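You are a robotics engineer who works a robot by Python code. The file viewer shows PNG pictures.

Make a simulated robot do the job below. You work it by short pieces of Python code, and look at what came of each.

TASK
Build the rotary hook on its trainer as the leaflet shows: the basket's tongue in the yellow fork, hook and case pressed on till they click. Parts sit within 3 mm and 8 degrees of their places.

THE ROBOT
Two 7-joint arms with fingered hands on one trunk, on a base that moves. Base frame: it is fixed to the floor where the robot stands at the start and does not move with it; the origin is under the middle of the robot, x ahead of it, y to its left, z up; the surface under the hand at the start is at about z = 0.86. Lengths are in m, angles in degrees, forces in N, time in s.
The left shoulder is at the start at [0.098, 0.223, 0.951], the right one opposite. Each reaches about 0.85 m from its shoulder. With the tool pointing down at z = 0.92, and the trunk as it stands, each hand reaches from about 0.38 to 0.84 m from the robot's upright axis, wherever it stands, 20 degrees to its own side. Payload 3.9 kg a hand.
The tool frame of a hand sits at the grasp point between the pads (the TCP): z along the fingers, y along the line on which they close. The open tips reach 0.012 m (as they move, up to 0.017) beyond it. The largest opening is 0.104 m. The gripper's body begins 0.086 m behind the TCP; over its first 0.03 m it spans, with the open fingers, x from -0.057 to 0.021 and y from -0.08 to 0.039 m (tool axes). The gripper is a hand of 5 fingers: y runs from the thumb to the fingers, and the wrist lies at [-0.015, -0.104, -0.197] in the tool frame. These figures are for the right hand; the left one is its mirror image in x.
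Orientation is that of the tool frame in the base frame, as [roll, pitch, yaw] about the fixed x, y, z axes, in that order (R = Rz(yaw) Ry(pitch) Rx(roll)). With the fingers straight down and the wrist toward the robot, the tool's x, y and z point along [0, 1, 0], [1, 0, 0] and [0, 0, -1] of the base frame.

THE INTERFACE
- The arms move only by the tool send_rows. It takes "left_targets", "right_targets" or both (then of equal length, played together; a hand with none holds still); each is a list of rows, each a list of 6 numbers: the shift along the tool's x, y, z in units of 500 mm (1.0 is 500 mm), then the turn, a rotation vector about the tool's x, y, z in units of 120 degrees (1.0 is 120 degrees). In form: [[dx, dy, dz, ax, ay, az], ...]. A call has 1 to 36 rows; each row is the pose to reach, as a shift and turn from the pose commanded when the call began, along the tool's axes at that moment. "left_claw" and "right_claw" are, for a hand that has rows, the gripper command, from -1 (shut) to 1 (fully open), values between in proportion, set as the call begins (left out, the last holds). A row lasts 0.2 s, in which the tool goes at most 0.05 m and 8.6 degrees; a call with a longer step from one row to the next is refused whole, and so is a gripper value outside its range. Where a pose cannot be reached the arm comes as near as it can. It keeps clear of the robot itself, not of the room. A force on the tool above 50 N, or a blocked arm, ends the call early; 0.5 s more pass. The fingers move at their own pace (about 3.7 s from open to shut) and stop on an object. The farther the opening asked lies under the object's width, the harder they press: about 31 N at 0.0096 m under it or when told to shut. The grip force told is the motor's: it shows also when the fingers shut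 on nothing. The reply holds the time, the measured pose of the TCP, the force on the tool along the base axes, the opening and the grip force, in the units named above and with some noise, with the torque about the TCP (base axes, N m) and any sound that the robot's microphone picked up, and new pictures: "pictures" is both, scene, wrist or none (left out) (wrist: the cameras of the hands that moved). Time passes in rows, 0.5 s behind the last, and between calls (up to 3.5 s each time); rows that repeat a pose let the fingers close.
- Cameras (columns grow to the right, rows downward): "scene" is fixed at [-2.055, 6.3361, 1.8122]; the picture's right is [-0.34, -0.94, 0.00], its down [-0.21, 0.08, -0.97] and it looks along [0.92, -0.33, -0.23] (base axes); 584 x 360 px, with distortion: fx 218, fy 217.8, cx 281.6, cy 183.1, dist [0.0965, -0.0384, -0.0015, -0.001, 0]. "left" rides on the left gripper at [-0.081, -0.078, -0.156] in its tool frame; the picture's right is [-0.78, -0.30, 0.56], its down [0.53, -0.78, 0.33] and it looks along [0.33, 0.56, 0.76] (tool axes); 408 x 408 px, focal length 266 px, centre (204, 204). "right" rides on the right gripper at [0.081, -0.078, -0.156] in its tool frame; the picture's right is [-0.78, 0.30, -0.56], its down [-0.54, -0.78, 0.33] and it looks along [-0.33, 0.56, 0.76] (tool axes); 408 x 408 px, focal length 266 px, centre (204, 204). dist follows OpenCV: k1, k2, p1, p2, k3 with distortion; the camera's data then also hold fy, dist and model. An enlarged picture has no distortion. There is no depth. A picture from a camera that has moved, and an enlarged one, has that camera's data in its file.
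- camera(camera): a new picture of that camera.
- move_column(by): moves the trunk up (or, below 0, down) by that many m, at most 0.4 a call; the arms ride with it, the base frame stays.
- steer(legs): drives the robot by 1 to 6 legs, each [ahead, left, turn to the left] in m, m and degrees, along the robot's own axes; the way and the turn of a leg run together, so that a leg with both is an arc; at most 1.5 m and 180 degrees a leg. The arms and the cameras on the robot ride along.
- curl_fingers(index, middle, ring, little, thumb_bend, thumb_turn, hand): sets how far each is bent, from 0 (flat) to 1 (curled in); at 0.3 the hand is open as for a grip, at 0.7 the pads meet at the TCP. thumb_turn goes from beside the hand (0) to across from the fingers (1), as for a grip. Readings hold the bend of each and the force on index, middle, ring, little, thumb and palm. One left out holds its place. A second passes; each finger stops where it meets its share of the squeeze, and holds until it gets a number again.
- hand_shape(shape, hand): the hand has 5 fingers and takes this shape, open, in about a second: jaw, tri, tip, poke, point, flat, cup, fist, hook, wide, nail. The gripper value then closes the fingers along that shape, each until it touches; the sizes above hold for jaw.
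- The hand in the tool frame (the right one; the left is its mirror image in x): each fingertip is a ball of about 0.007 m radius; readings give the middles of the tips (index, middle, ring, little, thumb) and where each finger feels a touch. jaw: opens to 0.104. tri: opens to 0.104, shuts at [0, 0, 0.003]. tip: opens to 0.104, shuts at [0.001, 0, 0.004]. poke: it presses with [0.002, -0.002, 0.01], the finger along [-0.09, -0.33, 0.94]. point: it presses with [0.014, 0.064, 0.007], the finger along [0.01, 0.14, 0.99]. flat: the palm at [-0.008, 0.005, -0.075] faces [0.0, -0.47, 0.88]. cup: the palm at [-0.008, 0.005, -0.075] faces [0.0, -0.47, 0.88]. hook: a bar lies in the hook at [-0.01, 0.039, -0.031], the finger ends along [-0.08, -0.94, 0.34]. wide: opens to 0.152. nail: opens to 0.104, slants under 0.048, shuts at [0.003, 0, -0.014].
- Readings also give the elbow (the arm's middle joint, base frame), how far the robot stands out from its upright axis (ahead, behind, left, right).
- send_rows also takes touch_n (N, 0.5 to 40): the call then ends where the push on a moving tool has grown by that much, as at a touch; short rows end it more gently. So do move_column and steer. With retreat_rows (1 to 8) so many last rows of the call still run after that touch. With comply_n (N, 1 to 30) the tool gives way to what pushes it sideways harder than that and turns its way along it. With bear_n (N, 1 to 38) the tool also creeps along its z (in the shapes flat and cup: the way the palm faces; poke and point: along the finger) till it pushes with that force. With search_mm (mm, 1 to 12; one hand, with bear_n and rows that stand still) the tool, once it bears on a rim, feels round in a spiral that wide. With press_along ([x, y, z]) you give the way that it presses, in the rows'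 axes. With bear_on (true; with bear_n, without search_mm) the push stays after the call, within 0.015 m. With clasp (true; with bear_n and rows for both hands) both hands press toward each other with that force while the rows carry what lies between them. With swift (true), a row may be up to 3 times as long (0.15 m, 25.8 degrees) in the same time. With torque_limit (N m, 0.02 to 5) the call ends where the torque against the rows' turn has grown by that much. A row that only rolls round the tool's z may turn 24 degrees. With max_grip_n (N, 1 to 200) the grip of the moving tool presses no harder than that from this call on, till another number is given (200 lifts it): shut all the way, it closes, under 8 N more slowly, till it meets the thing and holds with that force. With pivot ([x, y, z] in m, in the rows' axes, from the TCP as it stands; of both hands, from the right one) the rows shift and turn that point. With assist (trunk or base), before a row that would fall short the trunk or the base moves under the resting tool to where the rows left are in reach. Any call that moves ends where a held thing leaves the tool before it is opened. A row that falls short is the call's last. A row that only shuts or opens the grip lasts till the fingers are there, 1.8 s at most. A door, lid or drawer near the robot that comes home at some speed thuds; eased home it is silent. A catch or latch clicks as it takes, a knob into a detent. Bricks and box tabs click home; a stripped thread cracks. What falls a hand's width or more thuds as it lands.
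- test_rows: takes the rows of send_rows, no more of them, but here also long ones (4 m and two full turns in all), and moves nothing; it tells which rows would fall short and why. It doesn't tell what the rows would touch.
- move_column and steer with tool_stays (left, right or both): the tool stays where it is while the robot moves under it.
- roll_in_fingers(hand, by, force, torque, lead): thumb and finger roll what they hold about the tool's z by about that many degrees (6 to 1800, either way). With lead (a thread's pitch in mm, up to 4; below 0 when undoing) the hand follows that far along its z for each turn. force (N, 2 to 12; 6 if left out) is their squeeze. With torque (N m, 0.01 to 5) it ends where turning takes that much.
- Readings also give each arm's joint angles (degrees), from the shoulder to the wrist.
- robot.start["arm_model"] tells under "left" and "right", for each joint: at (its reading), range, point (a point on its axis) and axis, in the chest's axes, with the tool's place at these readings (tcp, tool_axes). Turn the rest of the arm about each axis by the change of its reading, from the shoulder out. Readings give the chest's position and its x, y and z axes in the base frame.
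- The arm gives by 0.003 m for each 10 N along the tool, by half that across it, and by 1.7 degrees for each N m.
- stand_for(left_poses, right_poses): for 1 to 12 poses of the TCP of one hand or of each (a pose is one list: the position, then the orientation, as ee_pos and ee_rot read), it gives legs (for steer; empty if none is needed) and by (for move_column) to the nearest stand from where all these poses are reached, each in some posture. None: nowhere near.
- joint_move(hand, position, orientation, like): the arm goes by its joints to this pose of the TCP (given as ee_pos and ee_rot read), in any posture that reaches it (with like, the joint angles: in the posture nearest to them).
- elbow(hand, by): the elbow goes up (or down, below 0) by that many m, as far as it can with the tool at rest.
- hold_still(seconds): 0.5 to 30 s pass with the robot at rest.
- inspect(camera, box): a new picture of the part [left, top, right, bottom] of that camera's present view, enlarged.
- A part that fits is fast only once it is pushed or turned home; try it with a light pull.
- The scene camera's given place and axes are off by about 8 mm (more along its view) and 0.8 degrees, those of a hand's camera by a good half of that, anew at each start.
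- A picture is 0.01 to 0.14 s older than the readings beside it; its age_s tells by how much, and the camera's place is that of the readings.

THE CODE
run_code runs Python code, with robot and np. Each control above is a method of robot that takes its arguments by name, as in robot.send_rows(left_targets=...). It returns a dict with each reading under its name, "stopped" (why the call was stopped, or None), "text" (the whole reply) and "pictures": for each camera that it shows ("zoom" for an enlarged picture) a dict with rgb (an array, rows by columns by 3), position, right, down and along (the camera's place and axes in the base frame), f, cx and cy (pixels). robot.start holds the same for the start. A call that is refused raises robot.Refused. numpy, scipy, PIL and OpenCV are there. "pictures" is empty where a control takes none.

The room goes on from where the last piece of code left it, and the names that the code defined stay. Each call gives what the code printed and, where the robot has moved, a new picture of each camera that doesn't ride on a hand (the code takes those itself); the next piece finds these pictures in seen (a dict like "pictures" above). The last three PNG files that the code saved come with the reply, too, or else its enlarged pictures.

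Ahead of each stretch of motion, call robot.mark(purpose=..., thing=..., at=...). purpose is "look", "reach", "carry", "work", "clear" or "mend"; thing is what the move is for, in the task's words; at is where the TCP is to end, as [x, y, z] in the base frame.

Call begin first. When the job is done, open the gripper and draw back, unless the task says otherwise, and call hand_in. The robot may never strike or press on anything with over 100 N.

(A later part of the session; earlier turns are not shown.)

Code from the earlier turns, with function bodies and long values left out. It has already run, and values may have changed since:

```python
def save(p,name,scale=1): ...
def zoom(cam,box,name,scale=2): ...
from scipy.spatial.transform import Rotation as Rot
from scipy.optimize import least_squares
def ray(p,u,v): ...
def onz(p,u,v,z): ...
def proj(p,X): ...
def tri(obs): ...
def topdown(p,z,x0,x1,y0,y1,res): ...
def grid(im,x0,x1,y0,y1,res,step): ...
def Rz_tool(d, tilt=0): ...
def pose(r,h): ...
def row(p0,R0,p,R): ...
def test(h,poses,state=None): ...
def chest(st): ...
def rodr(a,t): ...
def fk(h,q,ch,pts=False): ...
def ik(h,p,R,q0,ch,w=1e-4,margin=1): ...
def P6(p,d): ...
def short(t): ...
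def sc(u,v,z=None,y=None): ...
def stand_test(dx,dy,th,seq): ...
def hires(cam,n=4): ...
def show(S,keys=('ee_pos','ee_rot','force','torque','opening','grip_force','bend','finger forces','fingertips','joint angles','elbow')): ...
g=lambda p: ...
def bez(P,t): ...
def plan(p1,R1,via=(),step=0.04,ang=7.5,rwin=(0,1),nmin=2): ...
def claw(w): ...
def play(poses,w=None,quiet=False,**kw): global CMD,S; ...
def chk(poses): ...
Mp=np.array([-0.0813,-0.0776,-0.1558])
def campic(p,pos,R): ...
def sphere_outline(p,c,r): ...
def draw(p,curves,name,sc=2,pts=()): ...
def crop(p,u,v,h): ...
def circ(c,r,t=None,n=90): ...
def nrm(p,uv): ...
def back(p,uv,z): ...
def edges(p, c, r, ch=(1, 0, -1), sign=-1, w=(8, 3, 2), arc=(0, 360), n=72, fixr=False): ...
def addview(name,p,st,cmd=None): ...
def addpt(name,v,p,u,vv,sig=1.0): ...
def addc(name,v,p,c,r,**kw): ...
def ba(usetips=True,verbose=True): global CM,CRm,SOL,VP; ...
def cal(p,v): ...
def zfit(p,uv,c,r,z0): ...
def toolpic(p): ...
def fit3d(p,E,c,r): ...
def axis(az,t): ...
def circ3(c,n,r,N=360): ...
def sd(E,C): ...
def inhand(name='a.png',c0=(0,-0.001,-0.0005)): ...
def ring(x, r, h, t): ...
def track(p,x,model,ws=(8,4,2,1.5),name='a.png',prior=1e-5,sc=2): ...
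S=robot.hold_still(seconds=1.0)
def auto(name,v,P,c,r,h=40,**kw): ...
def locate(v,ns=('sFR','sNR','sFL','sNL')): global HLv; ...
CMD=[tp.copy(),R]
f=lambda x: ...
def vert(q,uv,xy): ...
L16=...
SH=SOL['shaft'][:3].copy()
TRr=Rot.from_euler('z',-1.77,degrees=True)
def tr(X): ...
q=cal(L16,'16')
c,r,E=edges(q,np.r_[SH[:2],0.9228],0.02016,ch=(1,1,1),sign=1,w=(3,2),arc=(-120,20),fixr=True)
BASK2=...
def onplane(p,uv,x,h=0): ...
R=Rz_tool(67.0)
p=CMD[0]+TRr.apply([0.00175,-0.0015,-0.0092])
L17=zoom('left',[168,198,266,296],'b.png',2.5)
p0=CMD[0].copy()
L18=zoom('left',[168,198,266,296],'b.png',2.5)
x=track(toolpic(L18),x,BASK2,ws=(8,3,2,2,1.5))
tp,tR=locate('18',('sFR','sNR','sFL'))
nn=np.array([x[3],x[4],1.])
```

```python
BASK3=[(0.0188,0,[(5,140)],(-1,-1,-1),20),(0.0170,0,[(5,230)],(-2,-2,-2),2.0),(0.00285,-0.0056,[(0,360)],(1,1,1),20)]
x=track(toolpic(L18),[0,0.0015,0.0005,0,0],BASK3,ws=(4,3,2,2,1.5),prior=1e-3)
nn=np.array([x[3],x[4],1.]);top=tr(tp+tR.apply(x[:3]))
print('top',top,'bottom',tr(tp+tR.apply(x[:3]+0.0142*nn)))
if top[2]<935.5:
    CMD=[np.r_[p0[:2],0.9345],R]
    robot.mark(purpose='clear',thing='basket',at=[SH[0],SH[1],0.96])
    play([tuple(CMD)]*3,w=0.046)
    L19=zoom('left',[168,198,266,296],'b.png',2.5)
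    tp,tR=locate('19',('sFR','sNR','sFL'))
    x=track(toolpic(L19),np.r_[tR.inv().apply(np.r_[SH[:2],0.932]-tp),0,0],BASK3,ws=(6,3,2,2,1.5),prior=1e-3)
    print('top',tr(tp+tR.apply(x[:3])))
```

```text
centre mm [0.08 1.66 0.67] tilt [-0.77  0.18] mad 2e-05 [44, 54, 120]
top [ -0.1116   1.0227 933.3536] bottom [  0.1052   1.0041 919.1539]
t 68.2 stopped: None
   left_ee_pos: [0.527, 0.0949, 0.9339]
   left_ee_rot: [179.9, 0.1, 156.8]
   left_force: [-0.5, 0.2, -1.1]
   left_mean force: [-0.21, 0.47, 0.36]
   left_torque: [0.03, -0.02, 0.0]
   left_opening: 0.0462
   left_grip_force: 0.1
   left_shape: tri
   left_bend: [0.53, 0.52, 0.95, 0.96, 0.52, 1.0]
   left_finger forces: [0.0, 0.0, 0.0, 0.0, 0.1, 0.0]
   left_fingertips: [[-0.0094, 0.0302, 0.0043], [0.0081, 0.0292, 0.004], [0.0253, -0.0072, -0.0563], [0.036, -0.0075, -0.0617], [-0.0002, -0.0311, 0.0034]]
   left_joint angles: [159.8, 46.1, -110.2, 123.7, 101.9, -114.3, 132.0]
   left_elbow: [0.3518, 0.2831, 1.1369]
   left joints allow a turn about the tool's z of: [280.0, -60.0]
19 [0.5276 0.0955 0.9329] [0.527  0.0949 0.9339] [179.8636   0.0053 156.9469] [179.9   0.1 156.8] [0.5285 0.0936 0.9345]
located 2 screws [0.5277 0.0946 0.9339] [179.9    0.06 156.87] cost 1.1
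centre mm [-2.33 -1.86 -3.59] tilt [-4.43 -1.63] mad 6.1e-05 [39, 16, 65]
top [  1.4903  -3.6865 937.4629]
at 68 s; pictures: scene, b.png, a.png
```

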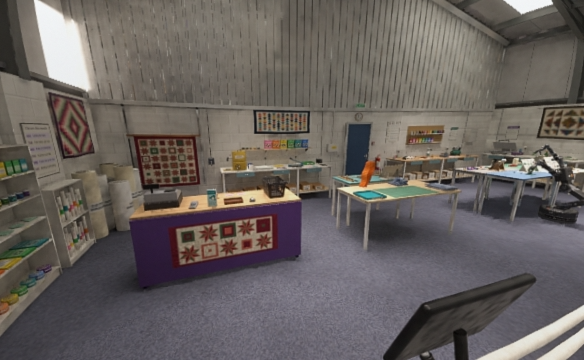

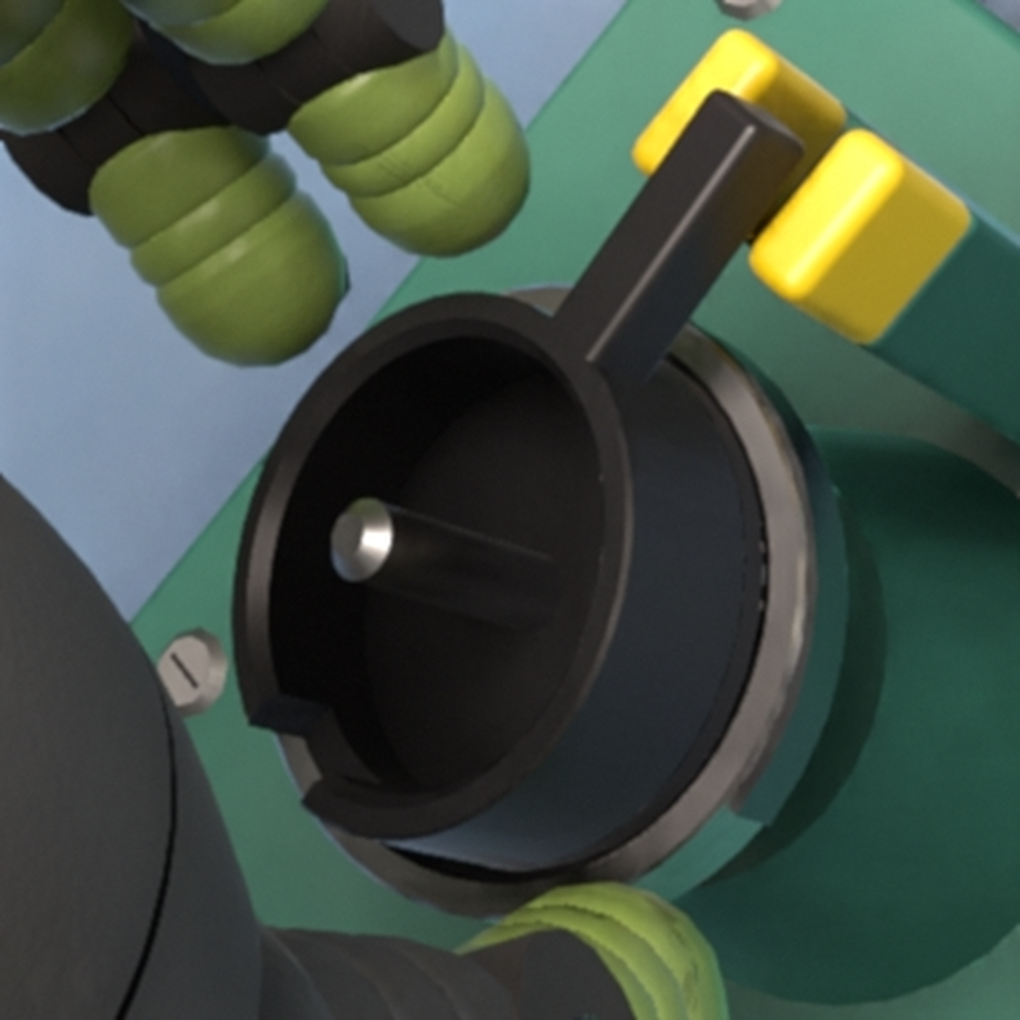

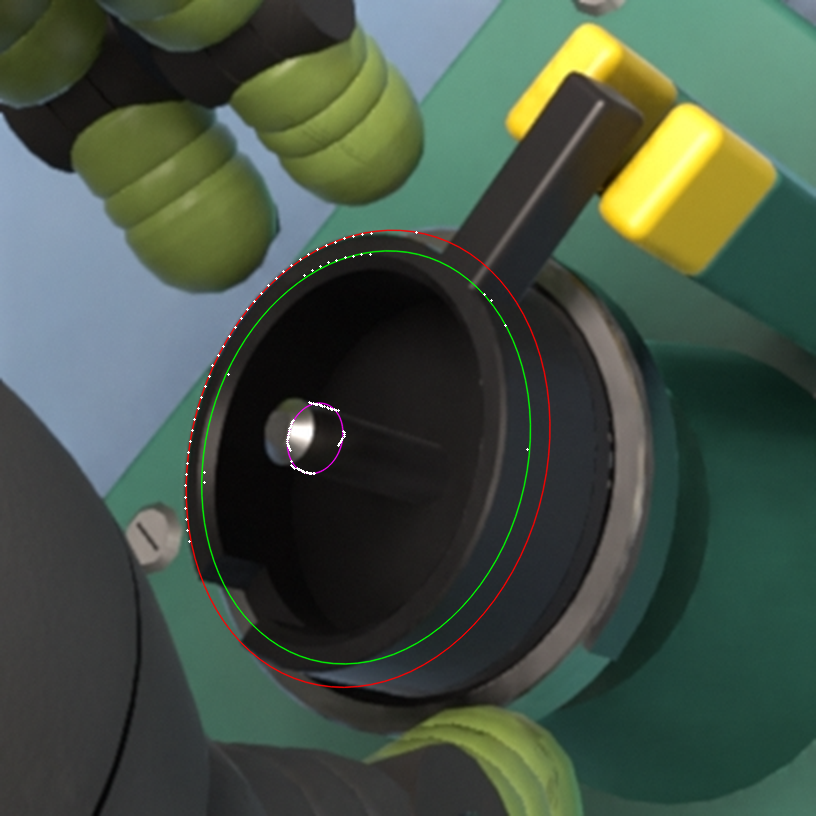

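```python
L19=zoom('left',[168,198,266,296],'b.png',2.5)
q=toolpic(L19)
E=np.array([(234,620),(250,510),(300,410),(380,325),(470,293),(540,310),(620,440),(632,520),(610,650),(550,750),(470,820),(390,840)])/2.5
a,_=fit3d(q,E,np.array([0.001,0.002,0]),0.0188)
x=track(q,a,BASK3,ws=(3,2,2,1.5),prior=1e-5)
nn=np.array([x[3],x[4],1.]);nn/=np.linalg.norm(nn);up=TRr.inv().apply(-tR.apply(nn))
print('top',tr(tp+tR.apply(x[:3])),'bottom',tr(tp+tR.apply(x[:3]+0.0142*nn)),'tilt',np.degrees(np.arccos(up[2])),'leans to',np.degrees(np.arctan2(up[1],up[0])))
for n,uv in dict(t2=(715,91),t4=(752,125)).items():
    X=onplane(q,np.array(uv)/2.5,x);print(n,tr(tp+tR.apply(X)),tr(tp+tR.apply(X+0.0053*nn)))
zs=zoom('scene',[518,165,538,178],'c.png')
```

```text
free [0.0018 0.0019 0.0013] tilt [-9.1852 -6.1841] rms 0.00014427299896065563 | level [0.0082 0.0087 0.015 ] 0.0010664943414755736
centre mm [2.7  2.87 2.68] tilt [-9.   -5.41] mad 4.4e-05 [44, 43, 120]
top [ -1.4601   2.5586 931.1965] bottom [  0.1412   0.5407 917.2321] tilt 10.451941150318914 leans to 128.43370877679956
t2 [ 36.582    5.0323 935.2013] [ 37.1796   4.2792 929.9892]
t4 [ 36.4755   0.5892 935.8311] [ 37.0732  -0.164  930.619 ]
at 68 s; pictures: b.png, a.png, c.png
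```

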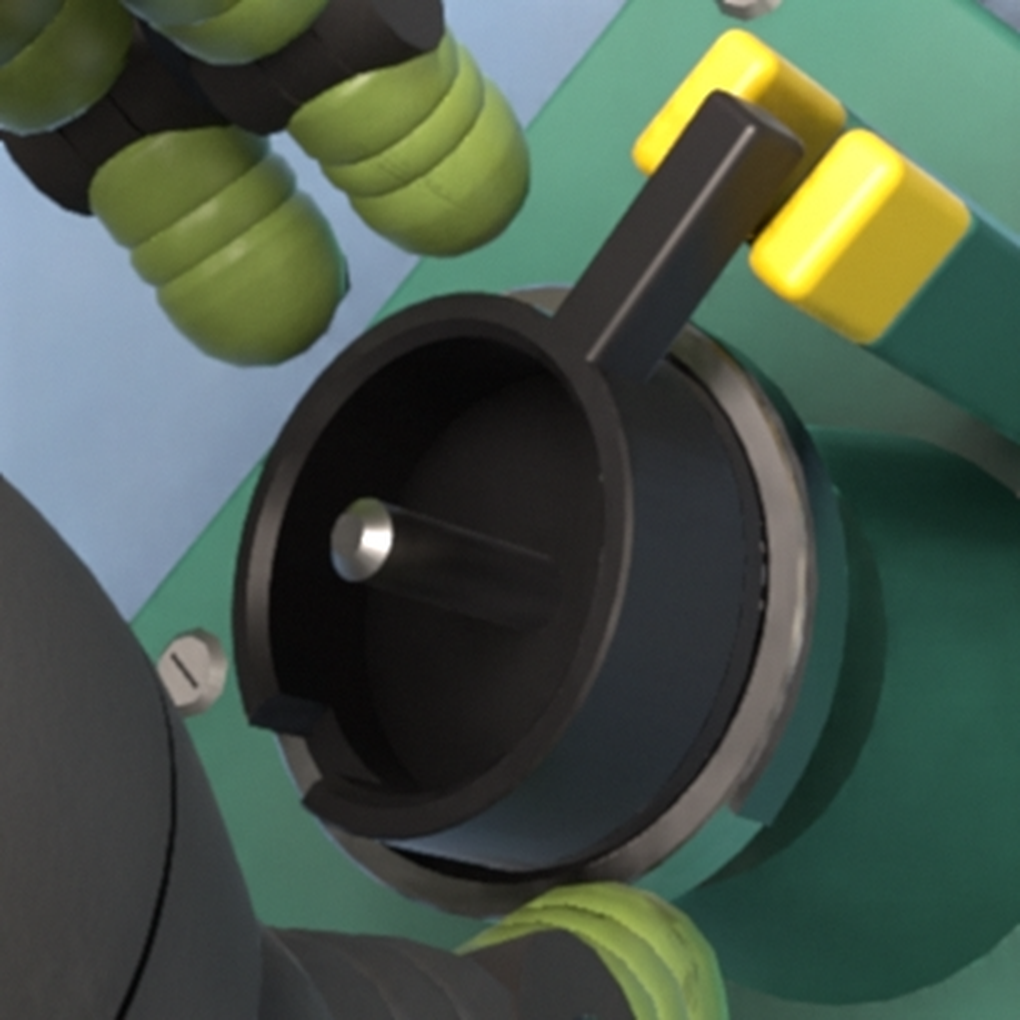

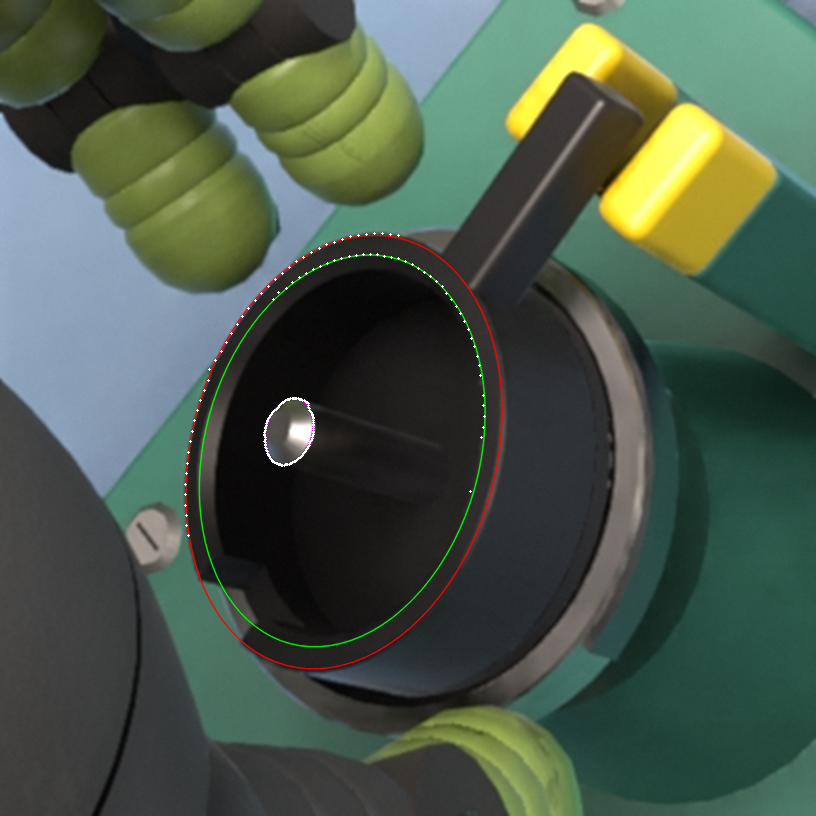

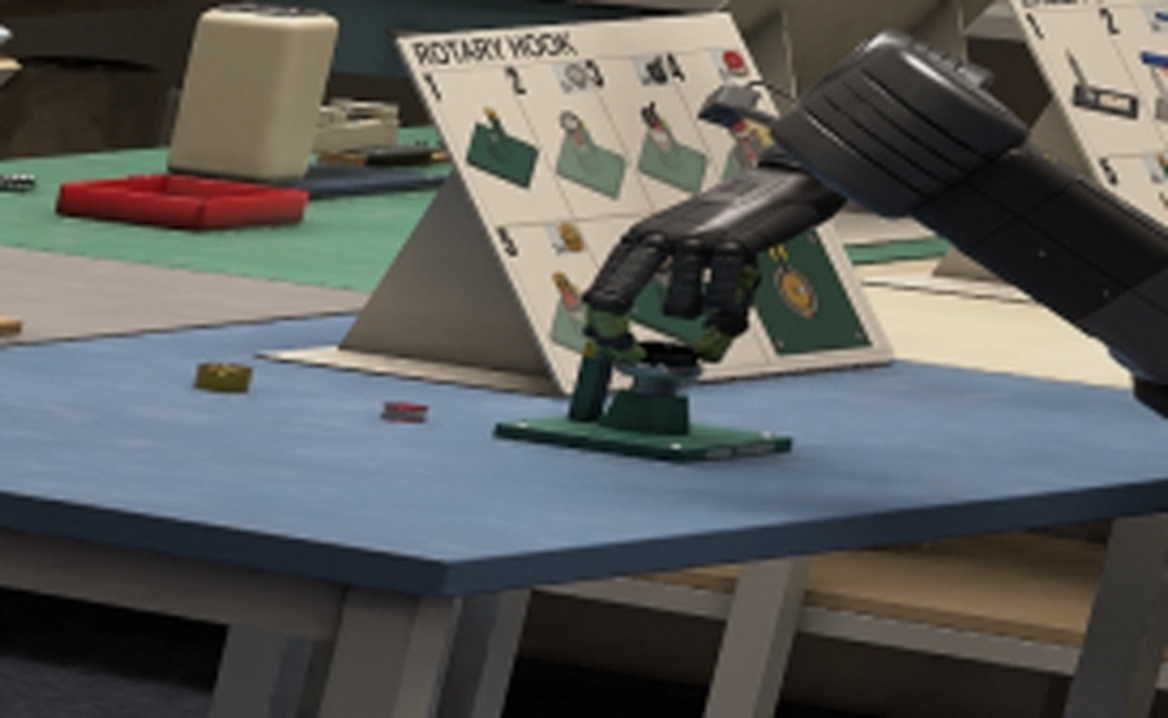

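```python
Lz=zoom('left',[186,222,254,290],'b.png',2.5)
im=(np.clip(Lz['rgb']/255.,0,1)**0.55*255).astype(np.uint8);Lg=dict(Lz,rgb=im);save(Lg,'b.png',2.5)
q=toolpic(Lg)
BASK4=[(0.0188,0,[(5,140)],(-1,-1,-1),20),(0.0188,0,[(185,300)],None,3),(0.0170,0,[(5,300)],None,2.0),(0.00285,-0.0056,[(0,360)],(1,1,1),20)]
for sc_ in (1,0.98):
    x0=x.copy();x0[:3]=CM+(x[:3]-CM)*sc_
    x1=track(q,x0,BASK4,ws=(4,3,2,2,1.5),prior=1e-5)
    nn=np.array([x1[3],x1[4],1.]);nn/=np.linalg.norm(nn);up=TRr.inv().apply(-tR.apply(nn))
    print('top',tr(tp+tR.apply(x1[:3])),'bottom',tr(tp+tR.apply(x1[:3]+0.0142*nn)),'tilt',np.degrees(np.arccos(up[2])),'leans to',np.degrees(np.arctan2(up[1],up[0])))
c,r,E=edges(cal(Lg,'19'),np.r_[SH[:2],0.9228],0.02016,ch=(1,1,1),sign=1,w=(4,2),arc=(-150,0),fixr=True);print('hook',tr(c),len(E))
```

```text
centre mm [1.34 1.45 0.16] tilt [-8.71 -6.09] mad 3.4e-05 [44, 38, 35, 120]
top [ -0.714    0.7429 933.7113] bottom [  0.7572  -1.4055 919.7521] tilt 10.566351642381813 leans to 124.40350921190543
centre mm [1.34 1.45 0.16] tilt [-8.72 -6.09] mad 3.3e-05 [44, 38, 35, 120]
top [ -0.7134   0.7423 933.7116] bottom [  0.7596  -1.4068 919.7527] tilt 10.572750169248174 leans to 124.4258760355013
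hook [ -0.1613   0.172  922.8   ] 28
at 68 s; pictures: b.png, a.png
```

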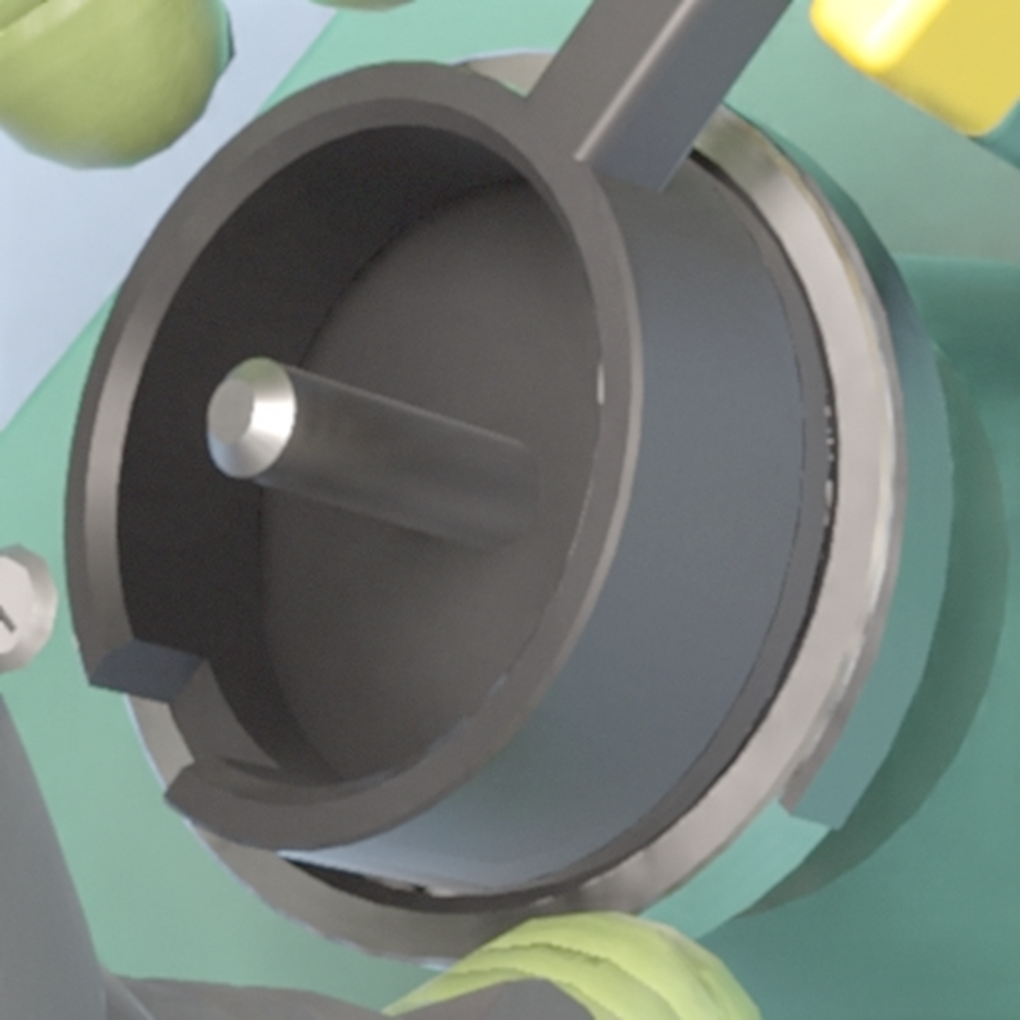

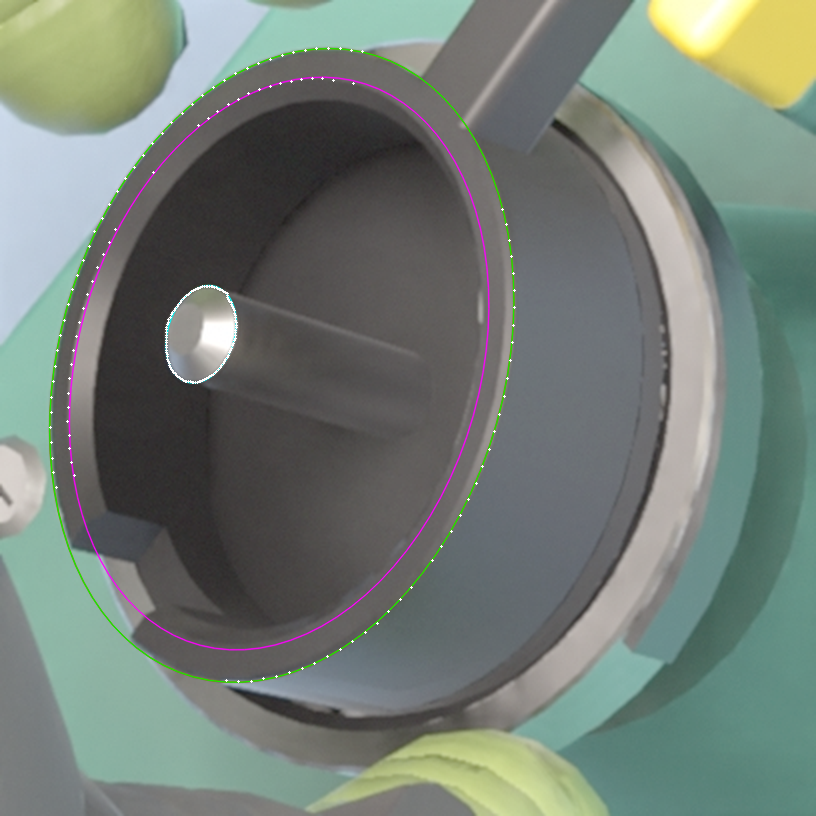

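```python
th=tr(tp+tR.apply(S['left_fingertips'][4]));print(th)
def thumb_at(r,az,z): return CMD[0]+TRr.apply(np.array([r*np.cos(np.radians(az)),r*np.sin(np.radians(az)),z])-th)*1e-3
pl=[(thumb_at(*a),R) for a in [(30.5,-98,931.5),(29.5,-80,931.5),(27.5,-70,931.5),(25.5,-69,931.5),(24.4,-69,931.5),(23.7,-69,931.3),(23.7,-69,931.0),(25,-69,930.8),(27,-69,930.8),(29,-69,931)]]
robot.mark(purpose='mend',thing='basket',at=list(pl[6][0]))
play(pl)
L20=zoom('left',[140,208,238,306],'b.png',2.5)
tp,tR=locate('20')
```

```text
[-11.1327 -30.128  930.4141]
t 70.5 stopped: None
   left_ee_pos: [0.5496, 0.0978, 0.9355]
   left_ee_rot: [179.9, 0.1, 156.8]
   left_force: [-0.5, 0.1, -0.1]
   left_torque: [-0.01, -0.02, -0.03]
   left_opening: 0.0463
   left_grip_force: 0.1
   left_shape: tri
   left_bend: [0.53, 0.52, 0.95, 0.96, 0.52, 1.0]
   left_finger forces: [0.1, 0.0, 0.1, 0.0, 0.0, 0.0]
   left_fingertips: [[-0.0094, 0.0302, 0.0043], [0.0081, 0.0292, 0.004], [0.0245, -0.0076, -0.055], [0.036, -0.0075, -0.0617], [-0.0002, -0.0311, 0.0034]]
   left_joint angles: [157.9, 45.4, -110.7, 119.8, 98.8, -113.8, 128.9]
   left_elbow: [0.3633, 0.2806, 1.129]
   left joints allow a turn about the tool's z of: [270.0, -70.0]
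20 [0.5502 0.098  0.9354] [0.5496 0.0978 0.9355] [179.8566  -0.0208 156.8579] [179.9   0.1 156.8] [0.5501 0.096  0.9351]
located 2 screws [0.5497 0.0974 0.9348] [179.87   0.06 156.87] cost 1.3
at 71 s; pictures: scene, b.png
```

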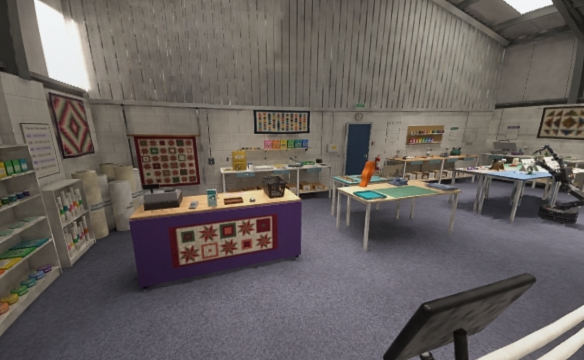

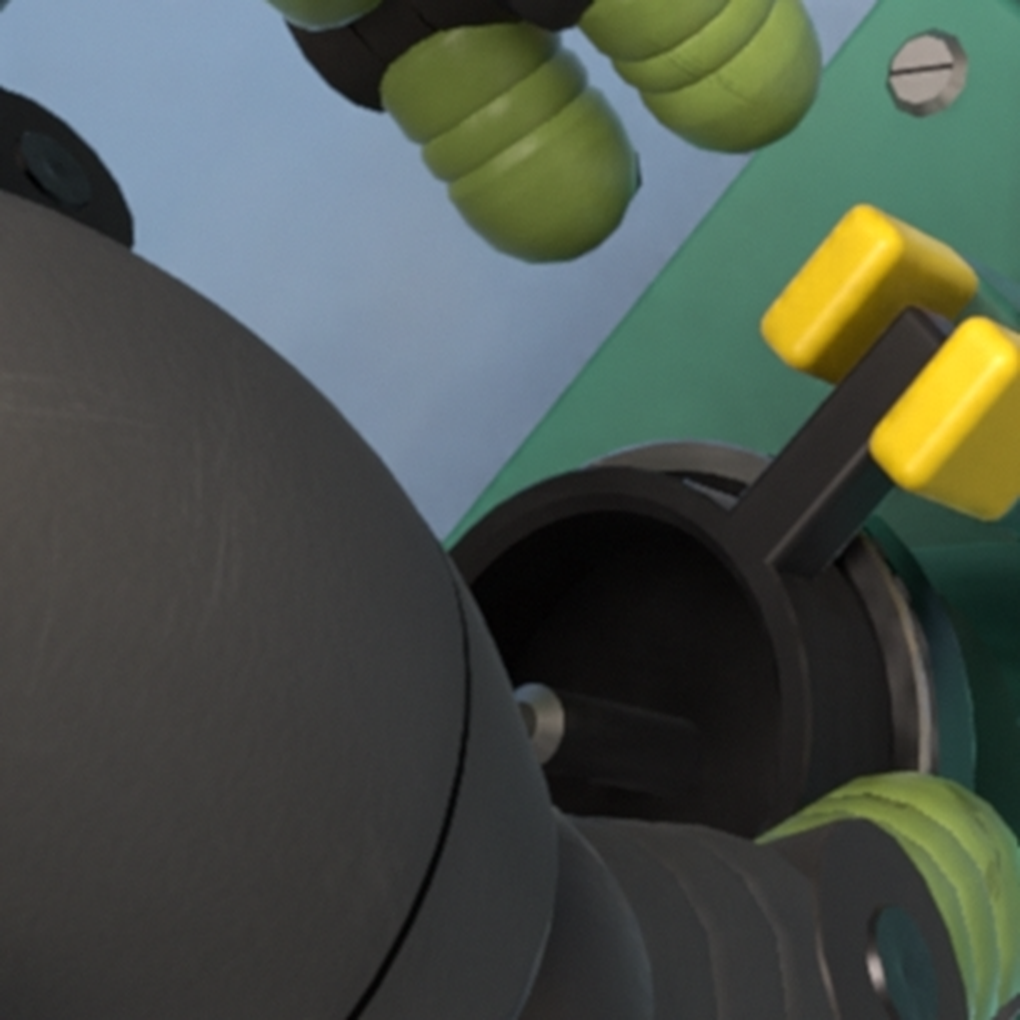

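```python
def gam(p): return dict(p,rgb=(np.clip(p['rgb']/255.,0,1)**0.55*255).astype(np.uint8))
q=cal(gam(L20),'20')
pts=np.array([(450,553),(520,497),(610,466),(700,489),(806,690),(806,760)])/2.5
s=least_squares(lambda x:np.r_[np.linalg.norm(back(q,pts,x[2])[:,:2]-x[:2],axis=1)-0.0188,0.3*(x[:2]-SH[:2])],np.r_[SH[:2],0.932]);print(tr(s.x),s.fun*1e3)
zt=s.x[2]
for uv in [(727,513),(908,306),(768,562)]: print(tr(back(q,np.array(uv)/2.5,zt)[0]))
_=draw(q,[proj(q,circ(s.x,0.0188)),proj(q,circ(s.x,0.017)),proj(q,circ(s.x+[0,0,0.0056],0.00285)),proj(q,circ(np.r_[SH[:2],0.9228],0.0225))],'a.png',2.5)
print(SOL['bob2'],SOL['case'],SOL['lug'])
```

```text
[ -0.5521   0.5937 930.3954] [-0.1862 -0.3011  0.1924  0.2794 -0.2493 -0.2098 -0.16    0.1832]
[ 18.1323   2.9127 930.3954]
[ 37.3702   2.2055 930.3954]
[ 18.0679  -2.0788 930.3954]
[0.6485 0.1329 0.8706 0.0124] [0.7715 0.1077 0.8789 0.0151] [0.7712 0.0832 0.8734]
at 71 s; pictures: a.png
```

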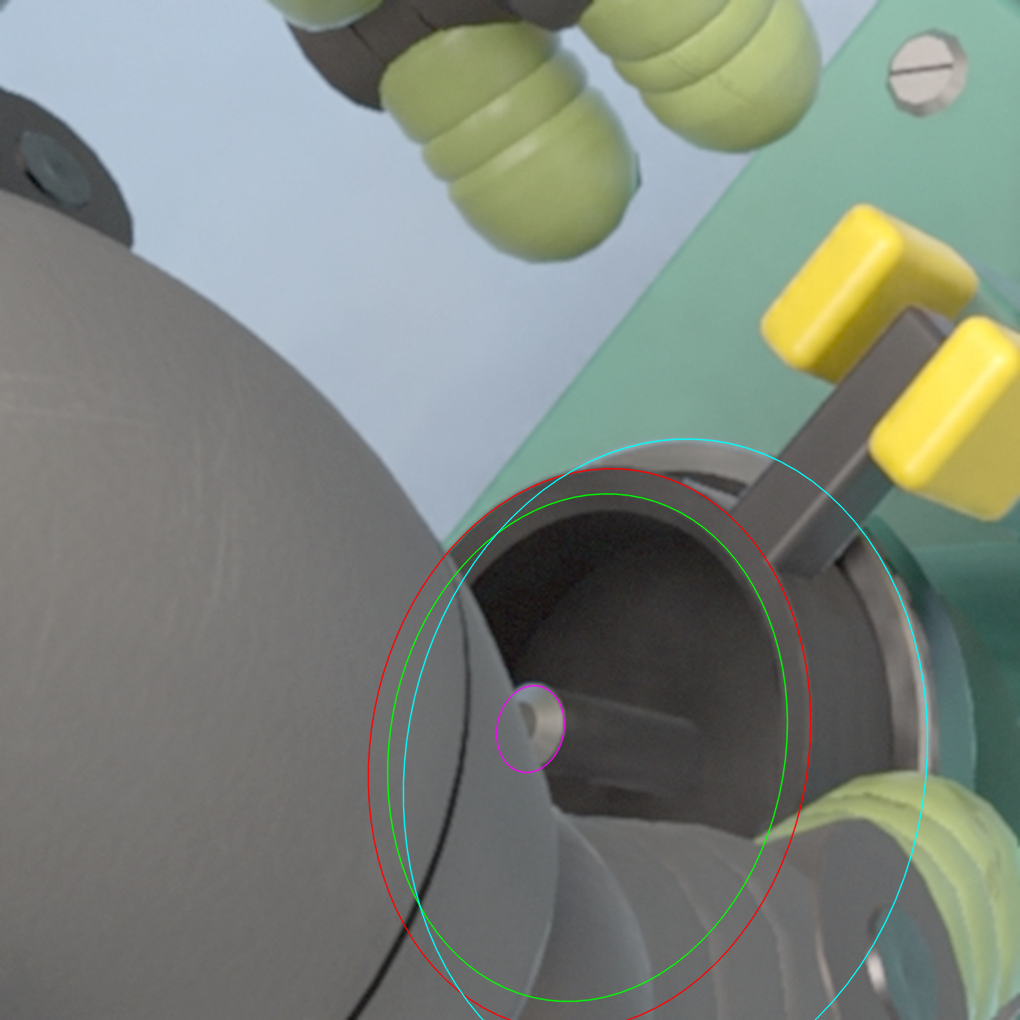

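```python
Bo=SOL['bob2'][:3].copy()
R=Rz_tool(45,tilt=-2.0);print('thumb vs fingers z',R.apply([0,-0.016,0.0031])[2],R.apply([0,0.015,0.0043])[2])
tgt=Bo+[0,0,0.026]-R.apply([0.0002,0.0015,0])
p0=CMD[0].copy();R0_=CMD[1]
robot.mark(purpose='reach',thing='bobbin',at=[Bo[0],Bo[1],0.872])
pl=plan(tgt,R,via=[p0+[0,-0.004,0.075],tgt+[0,0,0.07]],step=0.025,rwin=(0.15,0.9))
print(np.array([p for p,_ in pl]),chk(pl))
play(pl)
L21=zoom('left',[190,215,258,283],'a.png',2.5);addview('21',L21,S,list(CMD))
save(robot.camera(camera='left')['pictures']['left'],'b.png',2)
```

```text
thumb vs fingers z -0.003656503510999214 -0.0037738881056445955
[[0.5506 0.0957 0.9433]
 [0.555  0.0966 0.9591]
 [0.5731 0.1026 0.9736]
 [0.5959 0.1112 0.9714]
 [0.6162 0.1192 0.9598]
 [0.6325 0.1257 0.9425]
 [0.6436 0.1301 0.9209]
 [0.6472 0.1316 0.9048]
 [0.6476 0.1317 0.8966]] every row is in reach
t 72.7 stopped: None
   left_ee_pos: [0.6464, 0.1317, 0.8978]
   left_ee_rot: [178.1, -0.2, 135.1]
   left_force: [-0.1, -1.3, -0.6]
   left_torque: [0.02, 0.0, 0.0]
   left_opening: 0.046
   left_grip_force: 0.1
   left_shape: tri
   left_bend: [0.53, 0.52, 0.95, 0.96, 0.52, 1.0]
   left_finger forces: [0.0, 0.0, 0.0, 0.0, 0.0, 0.0]
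   left_fingertips: [[-0.0094, 0.0302, 0.0043], [0.0081, 0.0292, 0.004], [0.0245, -0.0076, -0.055], [0.036, -0.0075, -0.0617], [-0.0002, -0.0311, 0.0034]]
   left_joint angles: [148.8, 51.2, -113.3, 112.3, 77.4, -96.9, 98.6]
   left_elbow: [0.3706, 0.3034, 1.0845]
   left joints allow a turn about the tool's z of: [210.0, -100.0]
21 [0.6465 0.1325 0.8963] [0.6464 0.1317 0.8978] [178.1201  -0.2463 135.0902] [178.1  -0.2 135.1] [0.6476 0.1317 0.8966]
at 73 s; pictures: scene, a.png, b.png
```

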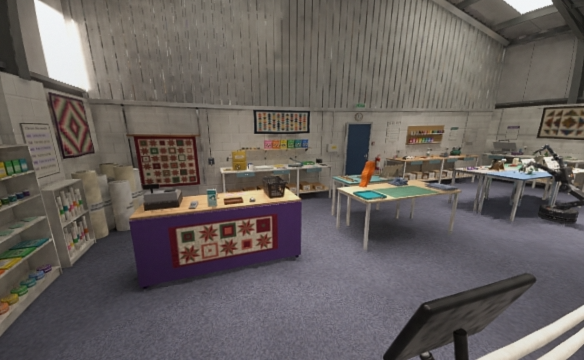

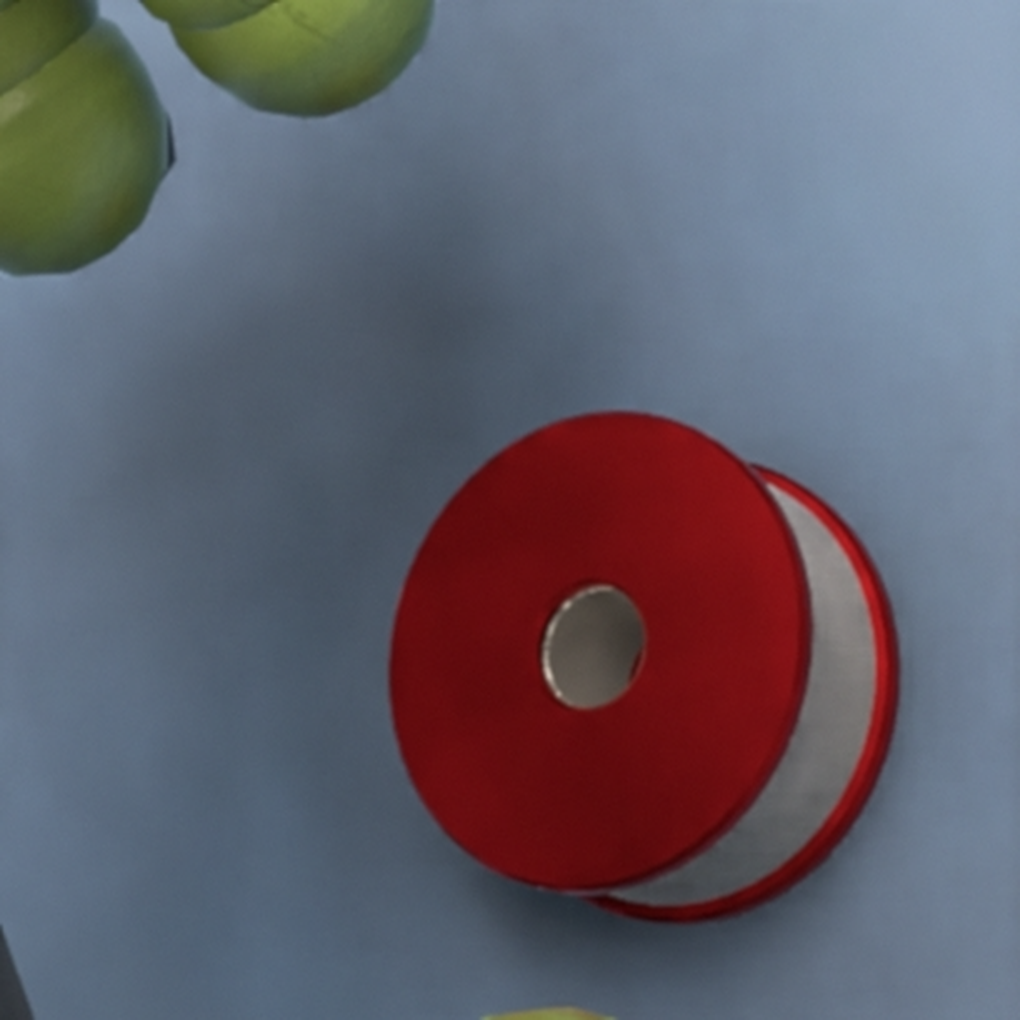

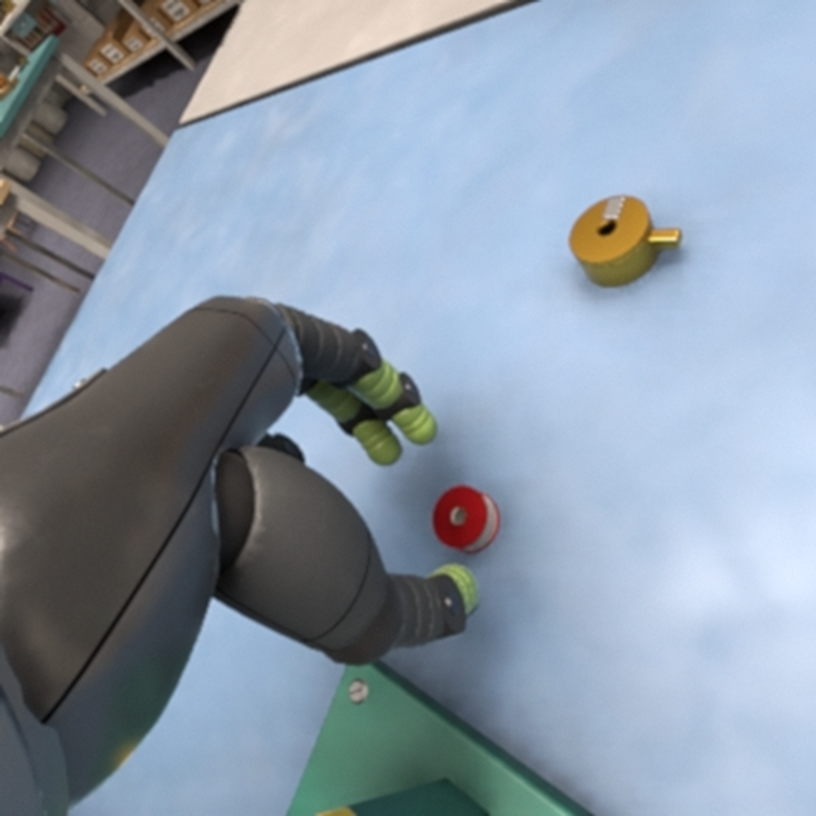

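```python
L21c=zoom('left',[278,86,346,154],'b.png',2)
ba(True,False)
im1=addc('bob2','21',cal(L21,'21'),Bo,0.0124,ch=(1,-1,0),w=(14,5,2))
im2=addc('case','21',cal(L21c,'21'),SOL['case'][:3],0.015,ch=(1,0,-0.5),w=(8,3,2))
ba(True,False);Bo=SOL['bob2'][:3].copy();tp,tR=VP['21'];print(SOL['bob2'],SOL['case'],CM-Mp)
c,r,E=edges(cal(L21,'21'),Bo,0.0033,ch=(1,-1,0),sign=1,w=(4,2));print('hole',c-Bo,r)
want=Bo+[0,0,0.0]-R.apply([0.0002,0.0015,0]);d=want-tp;print(d)
pxy=CMD[0]+[d[0],d[1],0];zoff=CMD[0][2]-tp[2]
pl=[(np.r_[pxy[:2],z+zoff],R) for z in (0.891,0.885,0.880,0.876,0.8735,0.872,0.871,0.870,0.869)]
play(pl,w=0.031,touch_n=2)
L22=zoom('left',[178,212,246,280],'a.png',2.5)
BOB=[(0.0124,0,[(0,360)],(1,-1,0),30),(0.0124,0.0098,[(170,250)],(1,-1,0),3)]
x=track(toolpic(L22),[0,0.0015,0.001,0,0.035],BOB,ws=(20,8,3,2,1.5))
```

```text
bob2 21 [0.648  0.1323 0.8706] 0.01252 66
case 21 [0.7708 0.1075 0.8791] 0.01497 63
[0.6486 0.1328 0.8705 0.0124] [0.7712 0.1078 0.8791 0.015 ] [0.0035 0.0003 0.0006]
hole [0.     0.0001 0.    ] 0.00314699445603832
[ 0.0007 -0.0011 -0.0264]
t 74.9 stopped: stopped in row 8 (left hand): the force on the tool changed by as much as was asked; the commanded pose now lies on the row's line, as far along as the tool got
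   left_ee_pos: [0.648, 0.1312, 0.872]
   left_ee_rot: [178.1, -0.1, 135.1]
   left_force: [0.5, 0.4, 1.0]
   left_torque: [-0.01, 0.01, 0.03]
   left_opening: 0.0324
   left_grip_force: 0.1
   left_shape: tri
   left_bend: [0.58, 0.59, 0.95, 0.96, 0.57, 1.0]
   left_finger forces: [0.0, 0.0, 0.0, 0.0, 1.1, 0.0]
   left_fingertips: [[-0.0097, 0.0232, 0.0039], [0.0094, 0.0215, 0.0027], [0.0245, -0.0076, -0.055], [0.036, -0.0075, -0.0617], [-0.0001, -0.0224, 0.0031]]
   left_touch: [-, -, -, -, [-0.0035, -0.0256, 0.0122]]
   left_joint angles: [146.8, 51.3, -115.2, 113.9, 75.4, -94.7, 101.3]
   left_elbow: [0.3744, 0.3075, 1.0785]
   left joints allow a turn about the tool's z of: [240.0, -100.0]
   stopped in row 8 (left hand): the force on the tool changed by as much as was asked; the commanded pose now lies on the row's line, as far along as the tool got
centre mm [0.41 1.02 0.22] tilt [-0.03 -0.92] mad 2.9e-05 [116, 27]
at 75 s; pictures: scene, b.png, a.png
```

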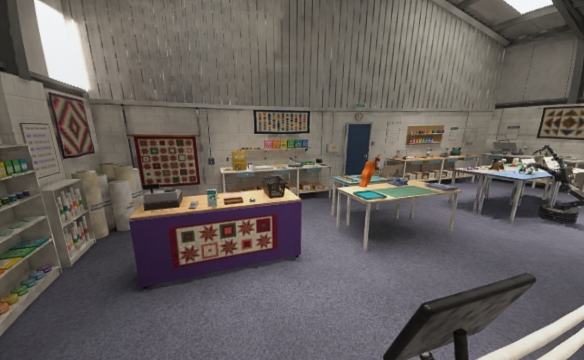

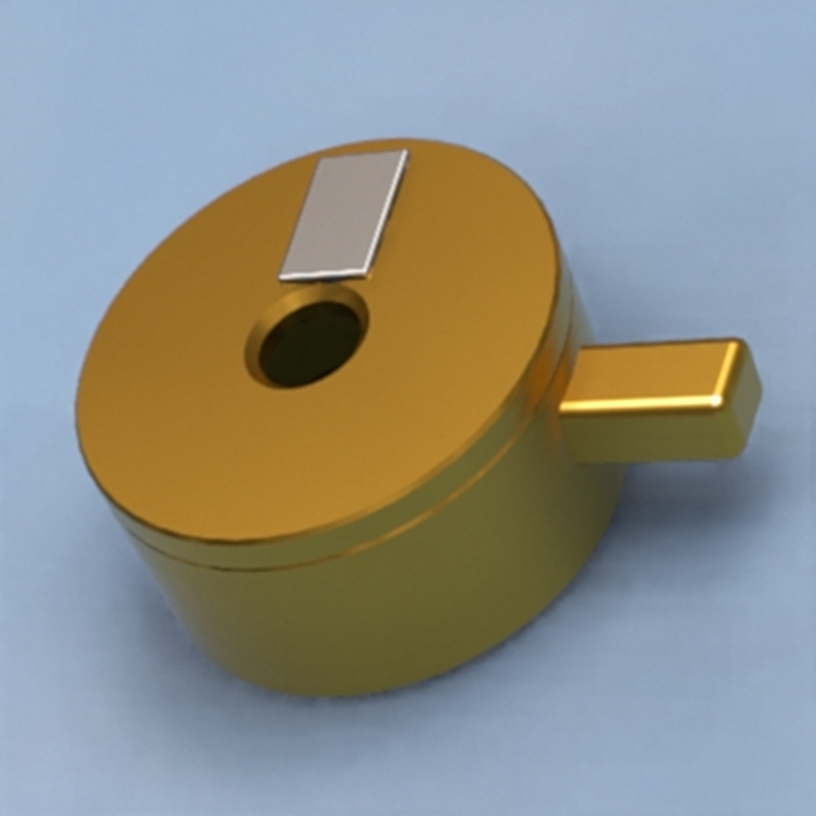

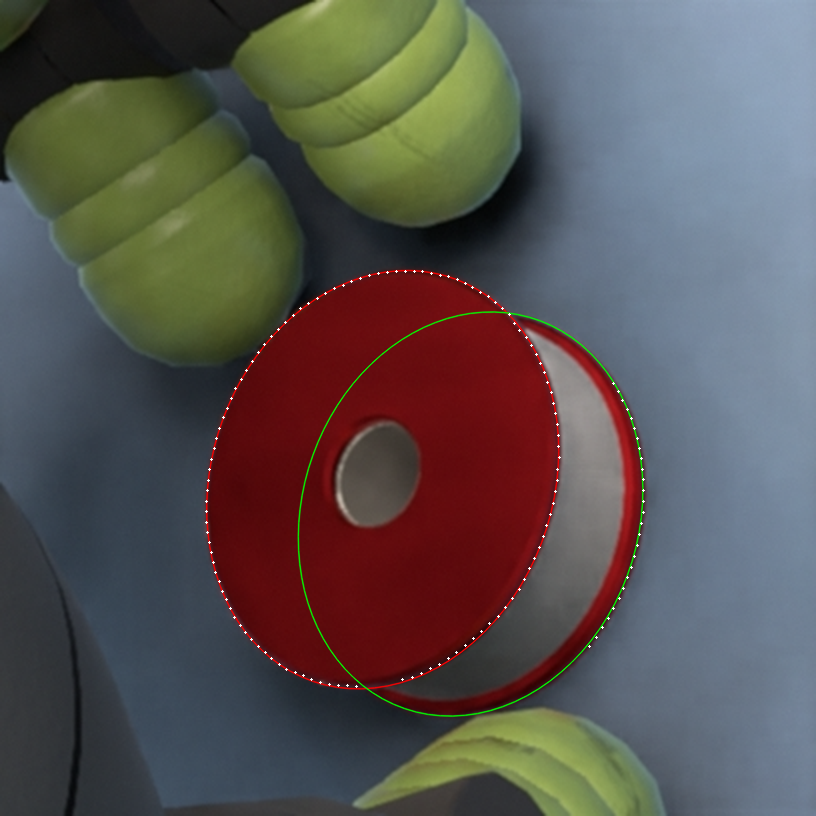

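```python
CMD=[np.r_[pxy[:2],0.872],R]
nl=np.array([0,-0.0256,0.0122]);P=CMD[0]+R.apply(nl)
pl=[]
for t in (-0.7,0.7,2.0):
    Rt=Rz_tool(45,tilt=t);pl.append((P-Rt.apply(nl)+[0,0,0.0002],Rt))
play(pl,touch_n=2.5)
L22=zoom('left',[178,212,246,280],'a.png',2.5)
BOB=[(0.0125,0,[(0,360)],(1,-1,0),30),(0.0125,0.0095,[(170,250)],(1,-1,0),3)]
x=track(toolpic(L22),[0.001,0.0015,0.000,0,0.035],BOB,ws=(20,8,3,2,1.5))
```

```text
t 76.6 stopped: stopped in row 3 (left hand): the force on the tool changed by as much as was asked; the commanded pose now lies on the row's line, as far along as the tool got
   left_ee_pos: [0.6482, 0.1326, 0.8714]
   left_ee_rot: [-178.6, -0.1, 134.9]
   left_force: [-0.2, -0.1, 2.5]
   left_torque: [0.0, -0.09, -0.02]
   left_opening: 0.03
   left_grip_force: 0.1
   left_shape: tri
   left_bend: [0.58, 0.59, 0.95, 0.96, 0.59, 1.0]
   left_finger forces: [2.2, 0.0, 0.0, 0.0, 0.1, 0.0]
   left_fingertips: [[-0.0089, 0.0212, 0.0046], [0.0094, 0.0215, 0.0027], [0.0245, -0.0076, -0.055], [0.036, -0.0075, -0.0617], [0.0008, -0.0242, 0.0029]]
   left_touch: [[-0.0122, 0.0232, 0.0113], -, -, -, -]
   left_joint angles: [146.2, 51.8, -114.3, 111.6, 77.9, -94.1, 98.8]
   left_elbow: [0.374, 0.31, 1.0762]
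   left joints allow a turn about the tool's z of: [220.0, -100.0]
   stopped in row 3 (left hand): the force on the tool changed by as much as was asked; the commanded pose now lies on the row's line, as far along as the tool got
centre mm [0.65 0.24 1.16] tilt [-0.36  2.23] mad 1.6e-05 [106, 12]
at 77 s; pictures: scene, a.png
```

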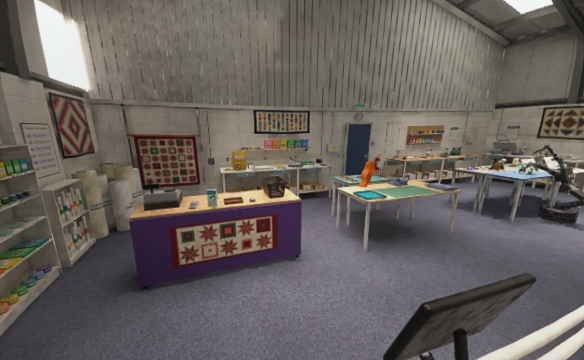

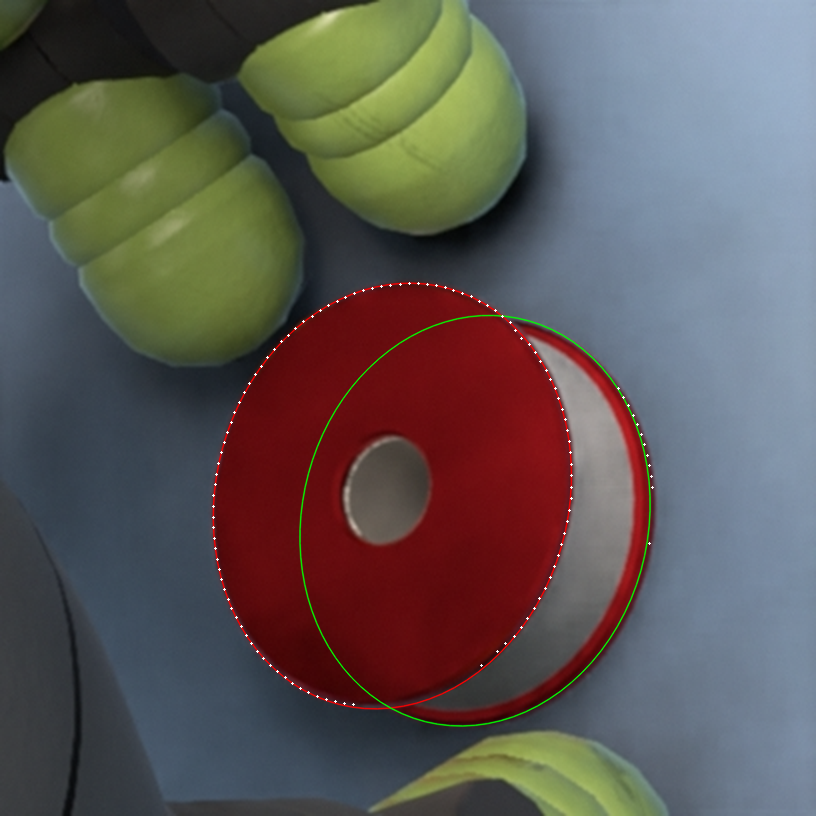

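```python
R=Rz_tool(45,tilt=1.4);CMD=[pose(S,'left')[0],R]
play([tuple(CMD)]*6,w=0.0138)
L22=zoom('left',[178,212,246,280],'b.png',2.5)
BOB=[(0.0125,0,[(-20,230)],(1,-1,0),30),(0.0125,0.0098,[(170,215)],(1,-1,0),3)]
x=track(toolpic(L22),x,BOB,ws=(20,8,3,2,1.5))
```

```text
t 78.7 stopped: None
   left_ee_pos: [0.6483, 0.1322, 0.8717]
   left_ee_rot: [-179.4, 0.1, 135.0]
   left_force: [1.1, 0.6, 1.0]
   left_mean force: [0.35, 0.6, 2.19]
   left_torque: [0.02, -0.04, 0.02]
   left_opening: 0.0181
   left_grip_force: 13.9
   left_shape: tri
   left_bend: [0.63, 0.64, 1.0, 1.0, 0.63, 1.0]
   left_finger forces: [7.8, 5.7, 0.0, 0.0, 11.2, 0.1]
   left_fingertips: [[-0.0088, 0.0155, 0.0041], [0.0088, 0.0162, 0.003], [0.0249, -0.0065, -0.0642], [0.0371, -0.0055, -0.0695], [0.0004, -0.0161, 0.0027]]
   left_touch: [[-0.0075, 0.0118, 0.0049], [0.0059, 0.0122, 0.003], -, -, [-0.0005, -0.0105, 0.0031]]
   left_joint angles: [146.2, 51.9, -114.3, 112.3, 77.2, -94.1, 99.5]
   left_elbow: [0.3724, 0.3103, 1.0799]
   left joints allow a turn about the tool's z of: [220.0, -100.0]
centre mm [0.18 1.12 0.  ] tilt [0.36 0.5 ] mad 1.9e-05 [63, 15]
at 79 s; pictures: scene, b.png, a.png
```

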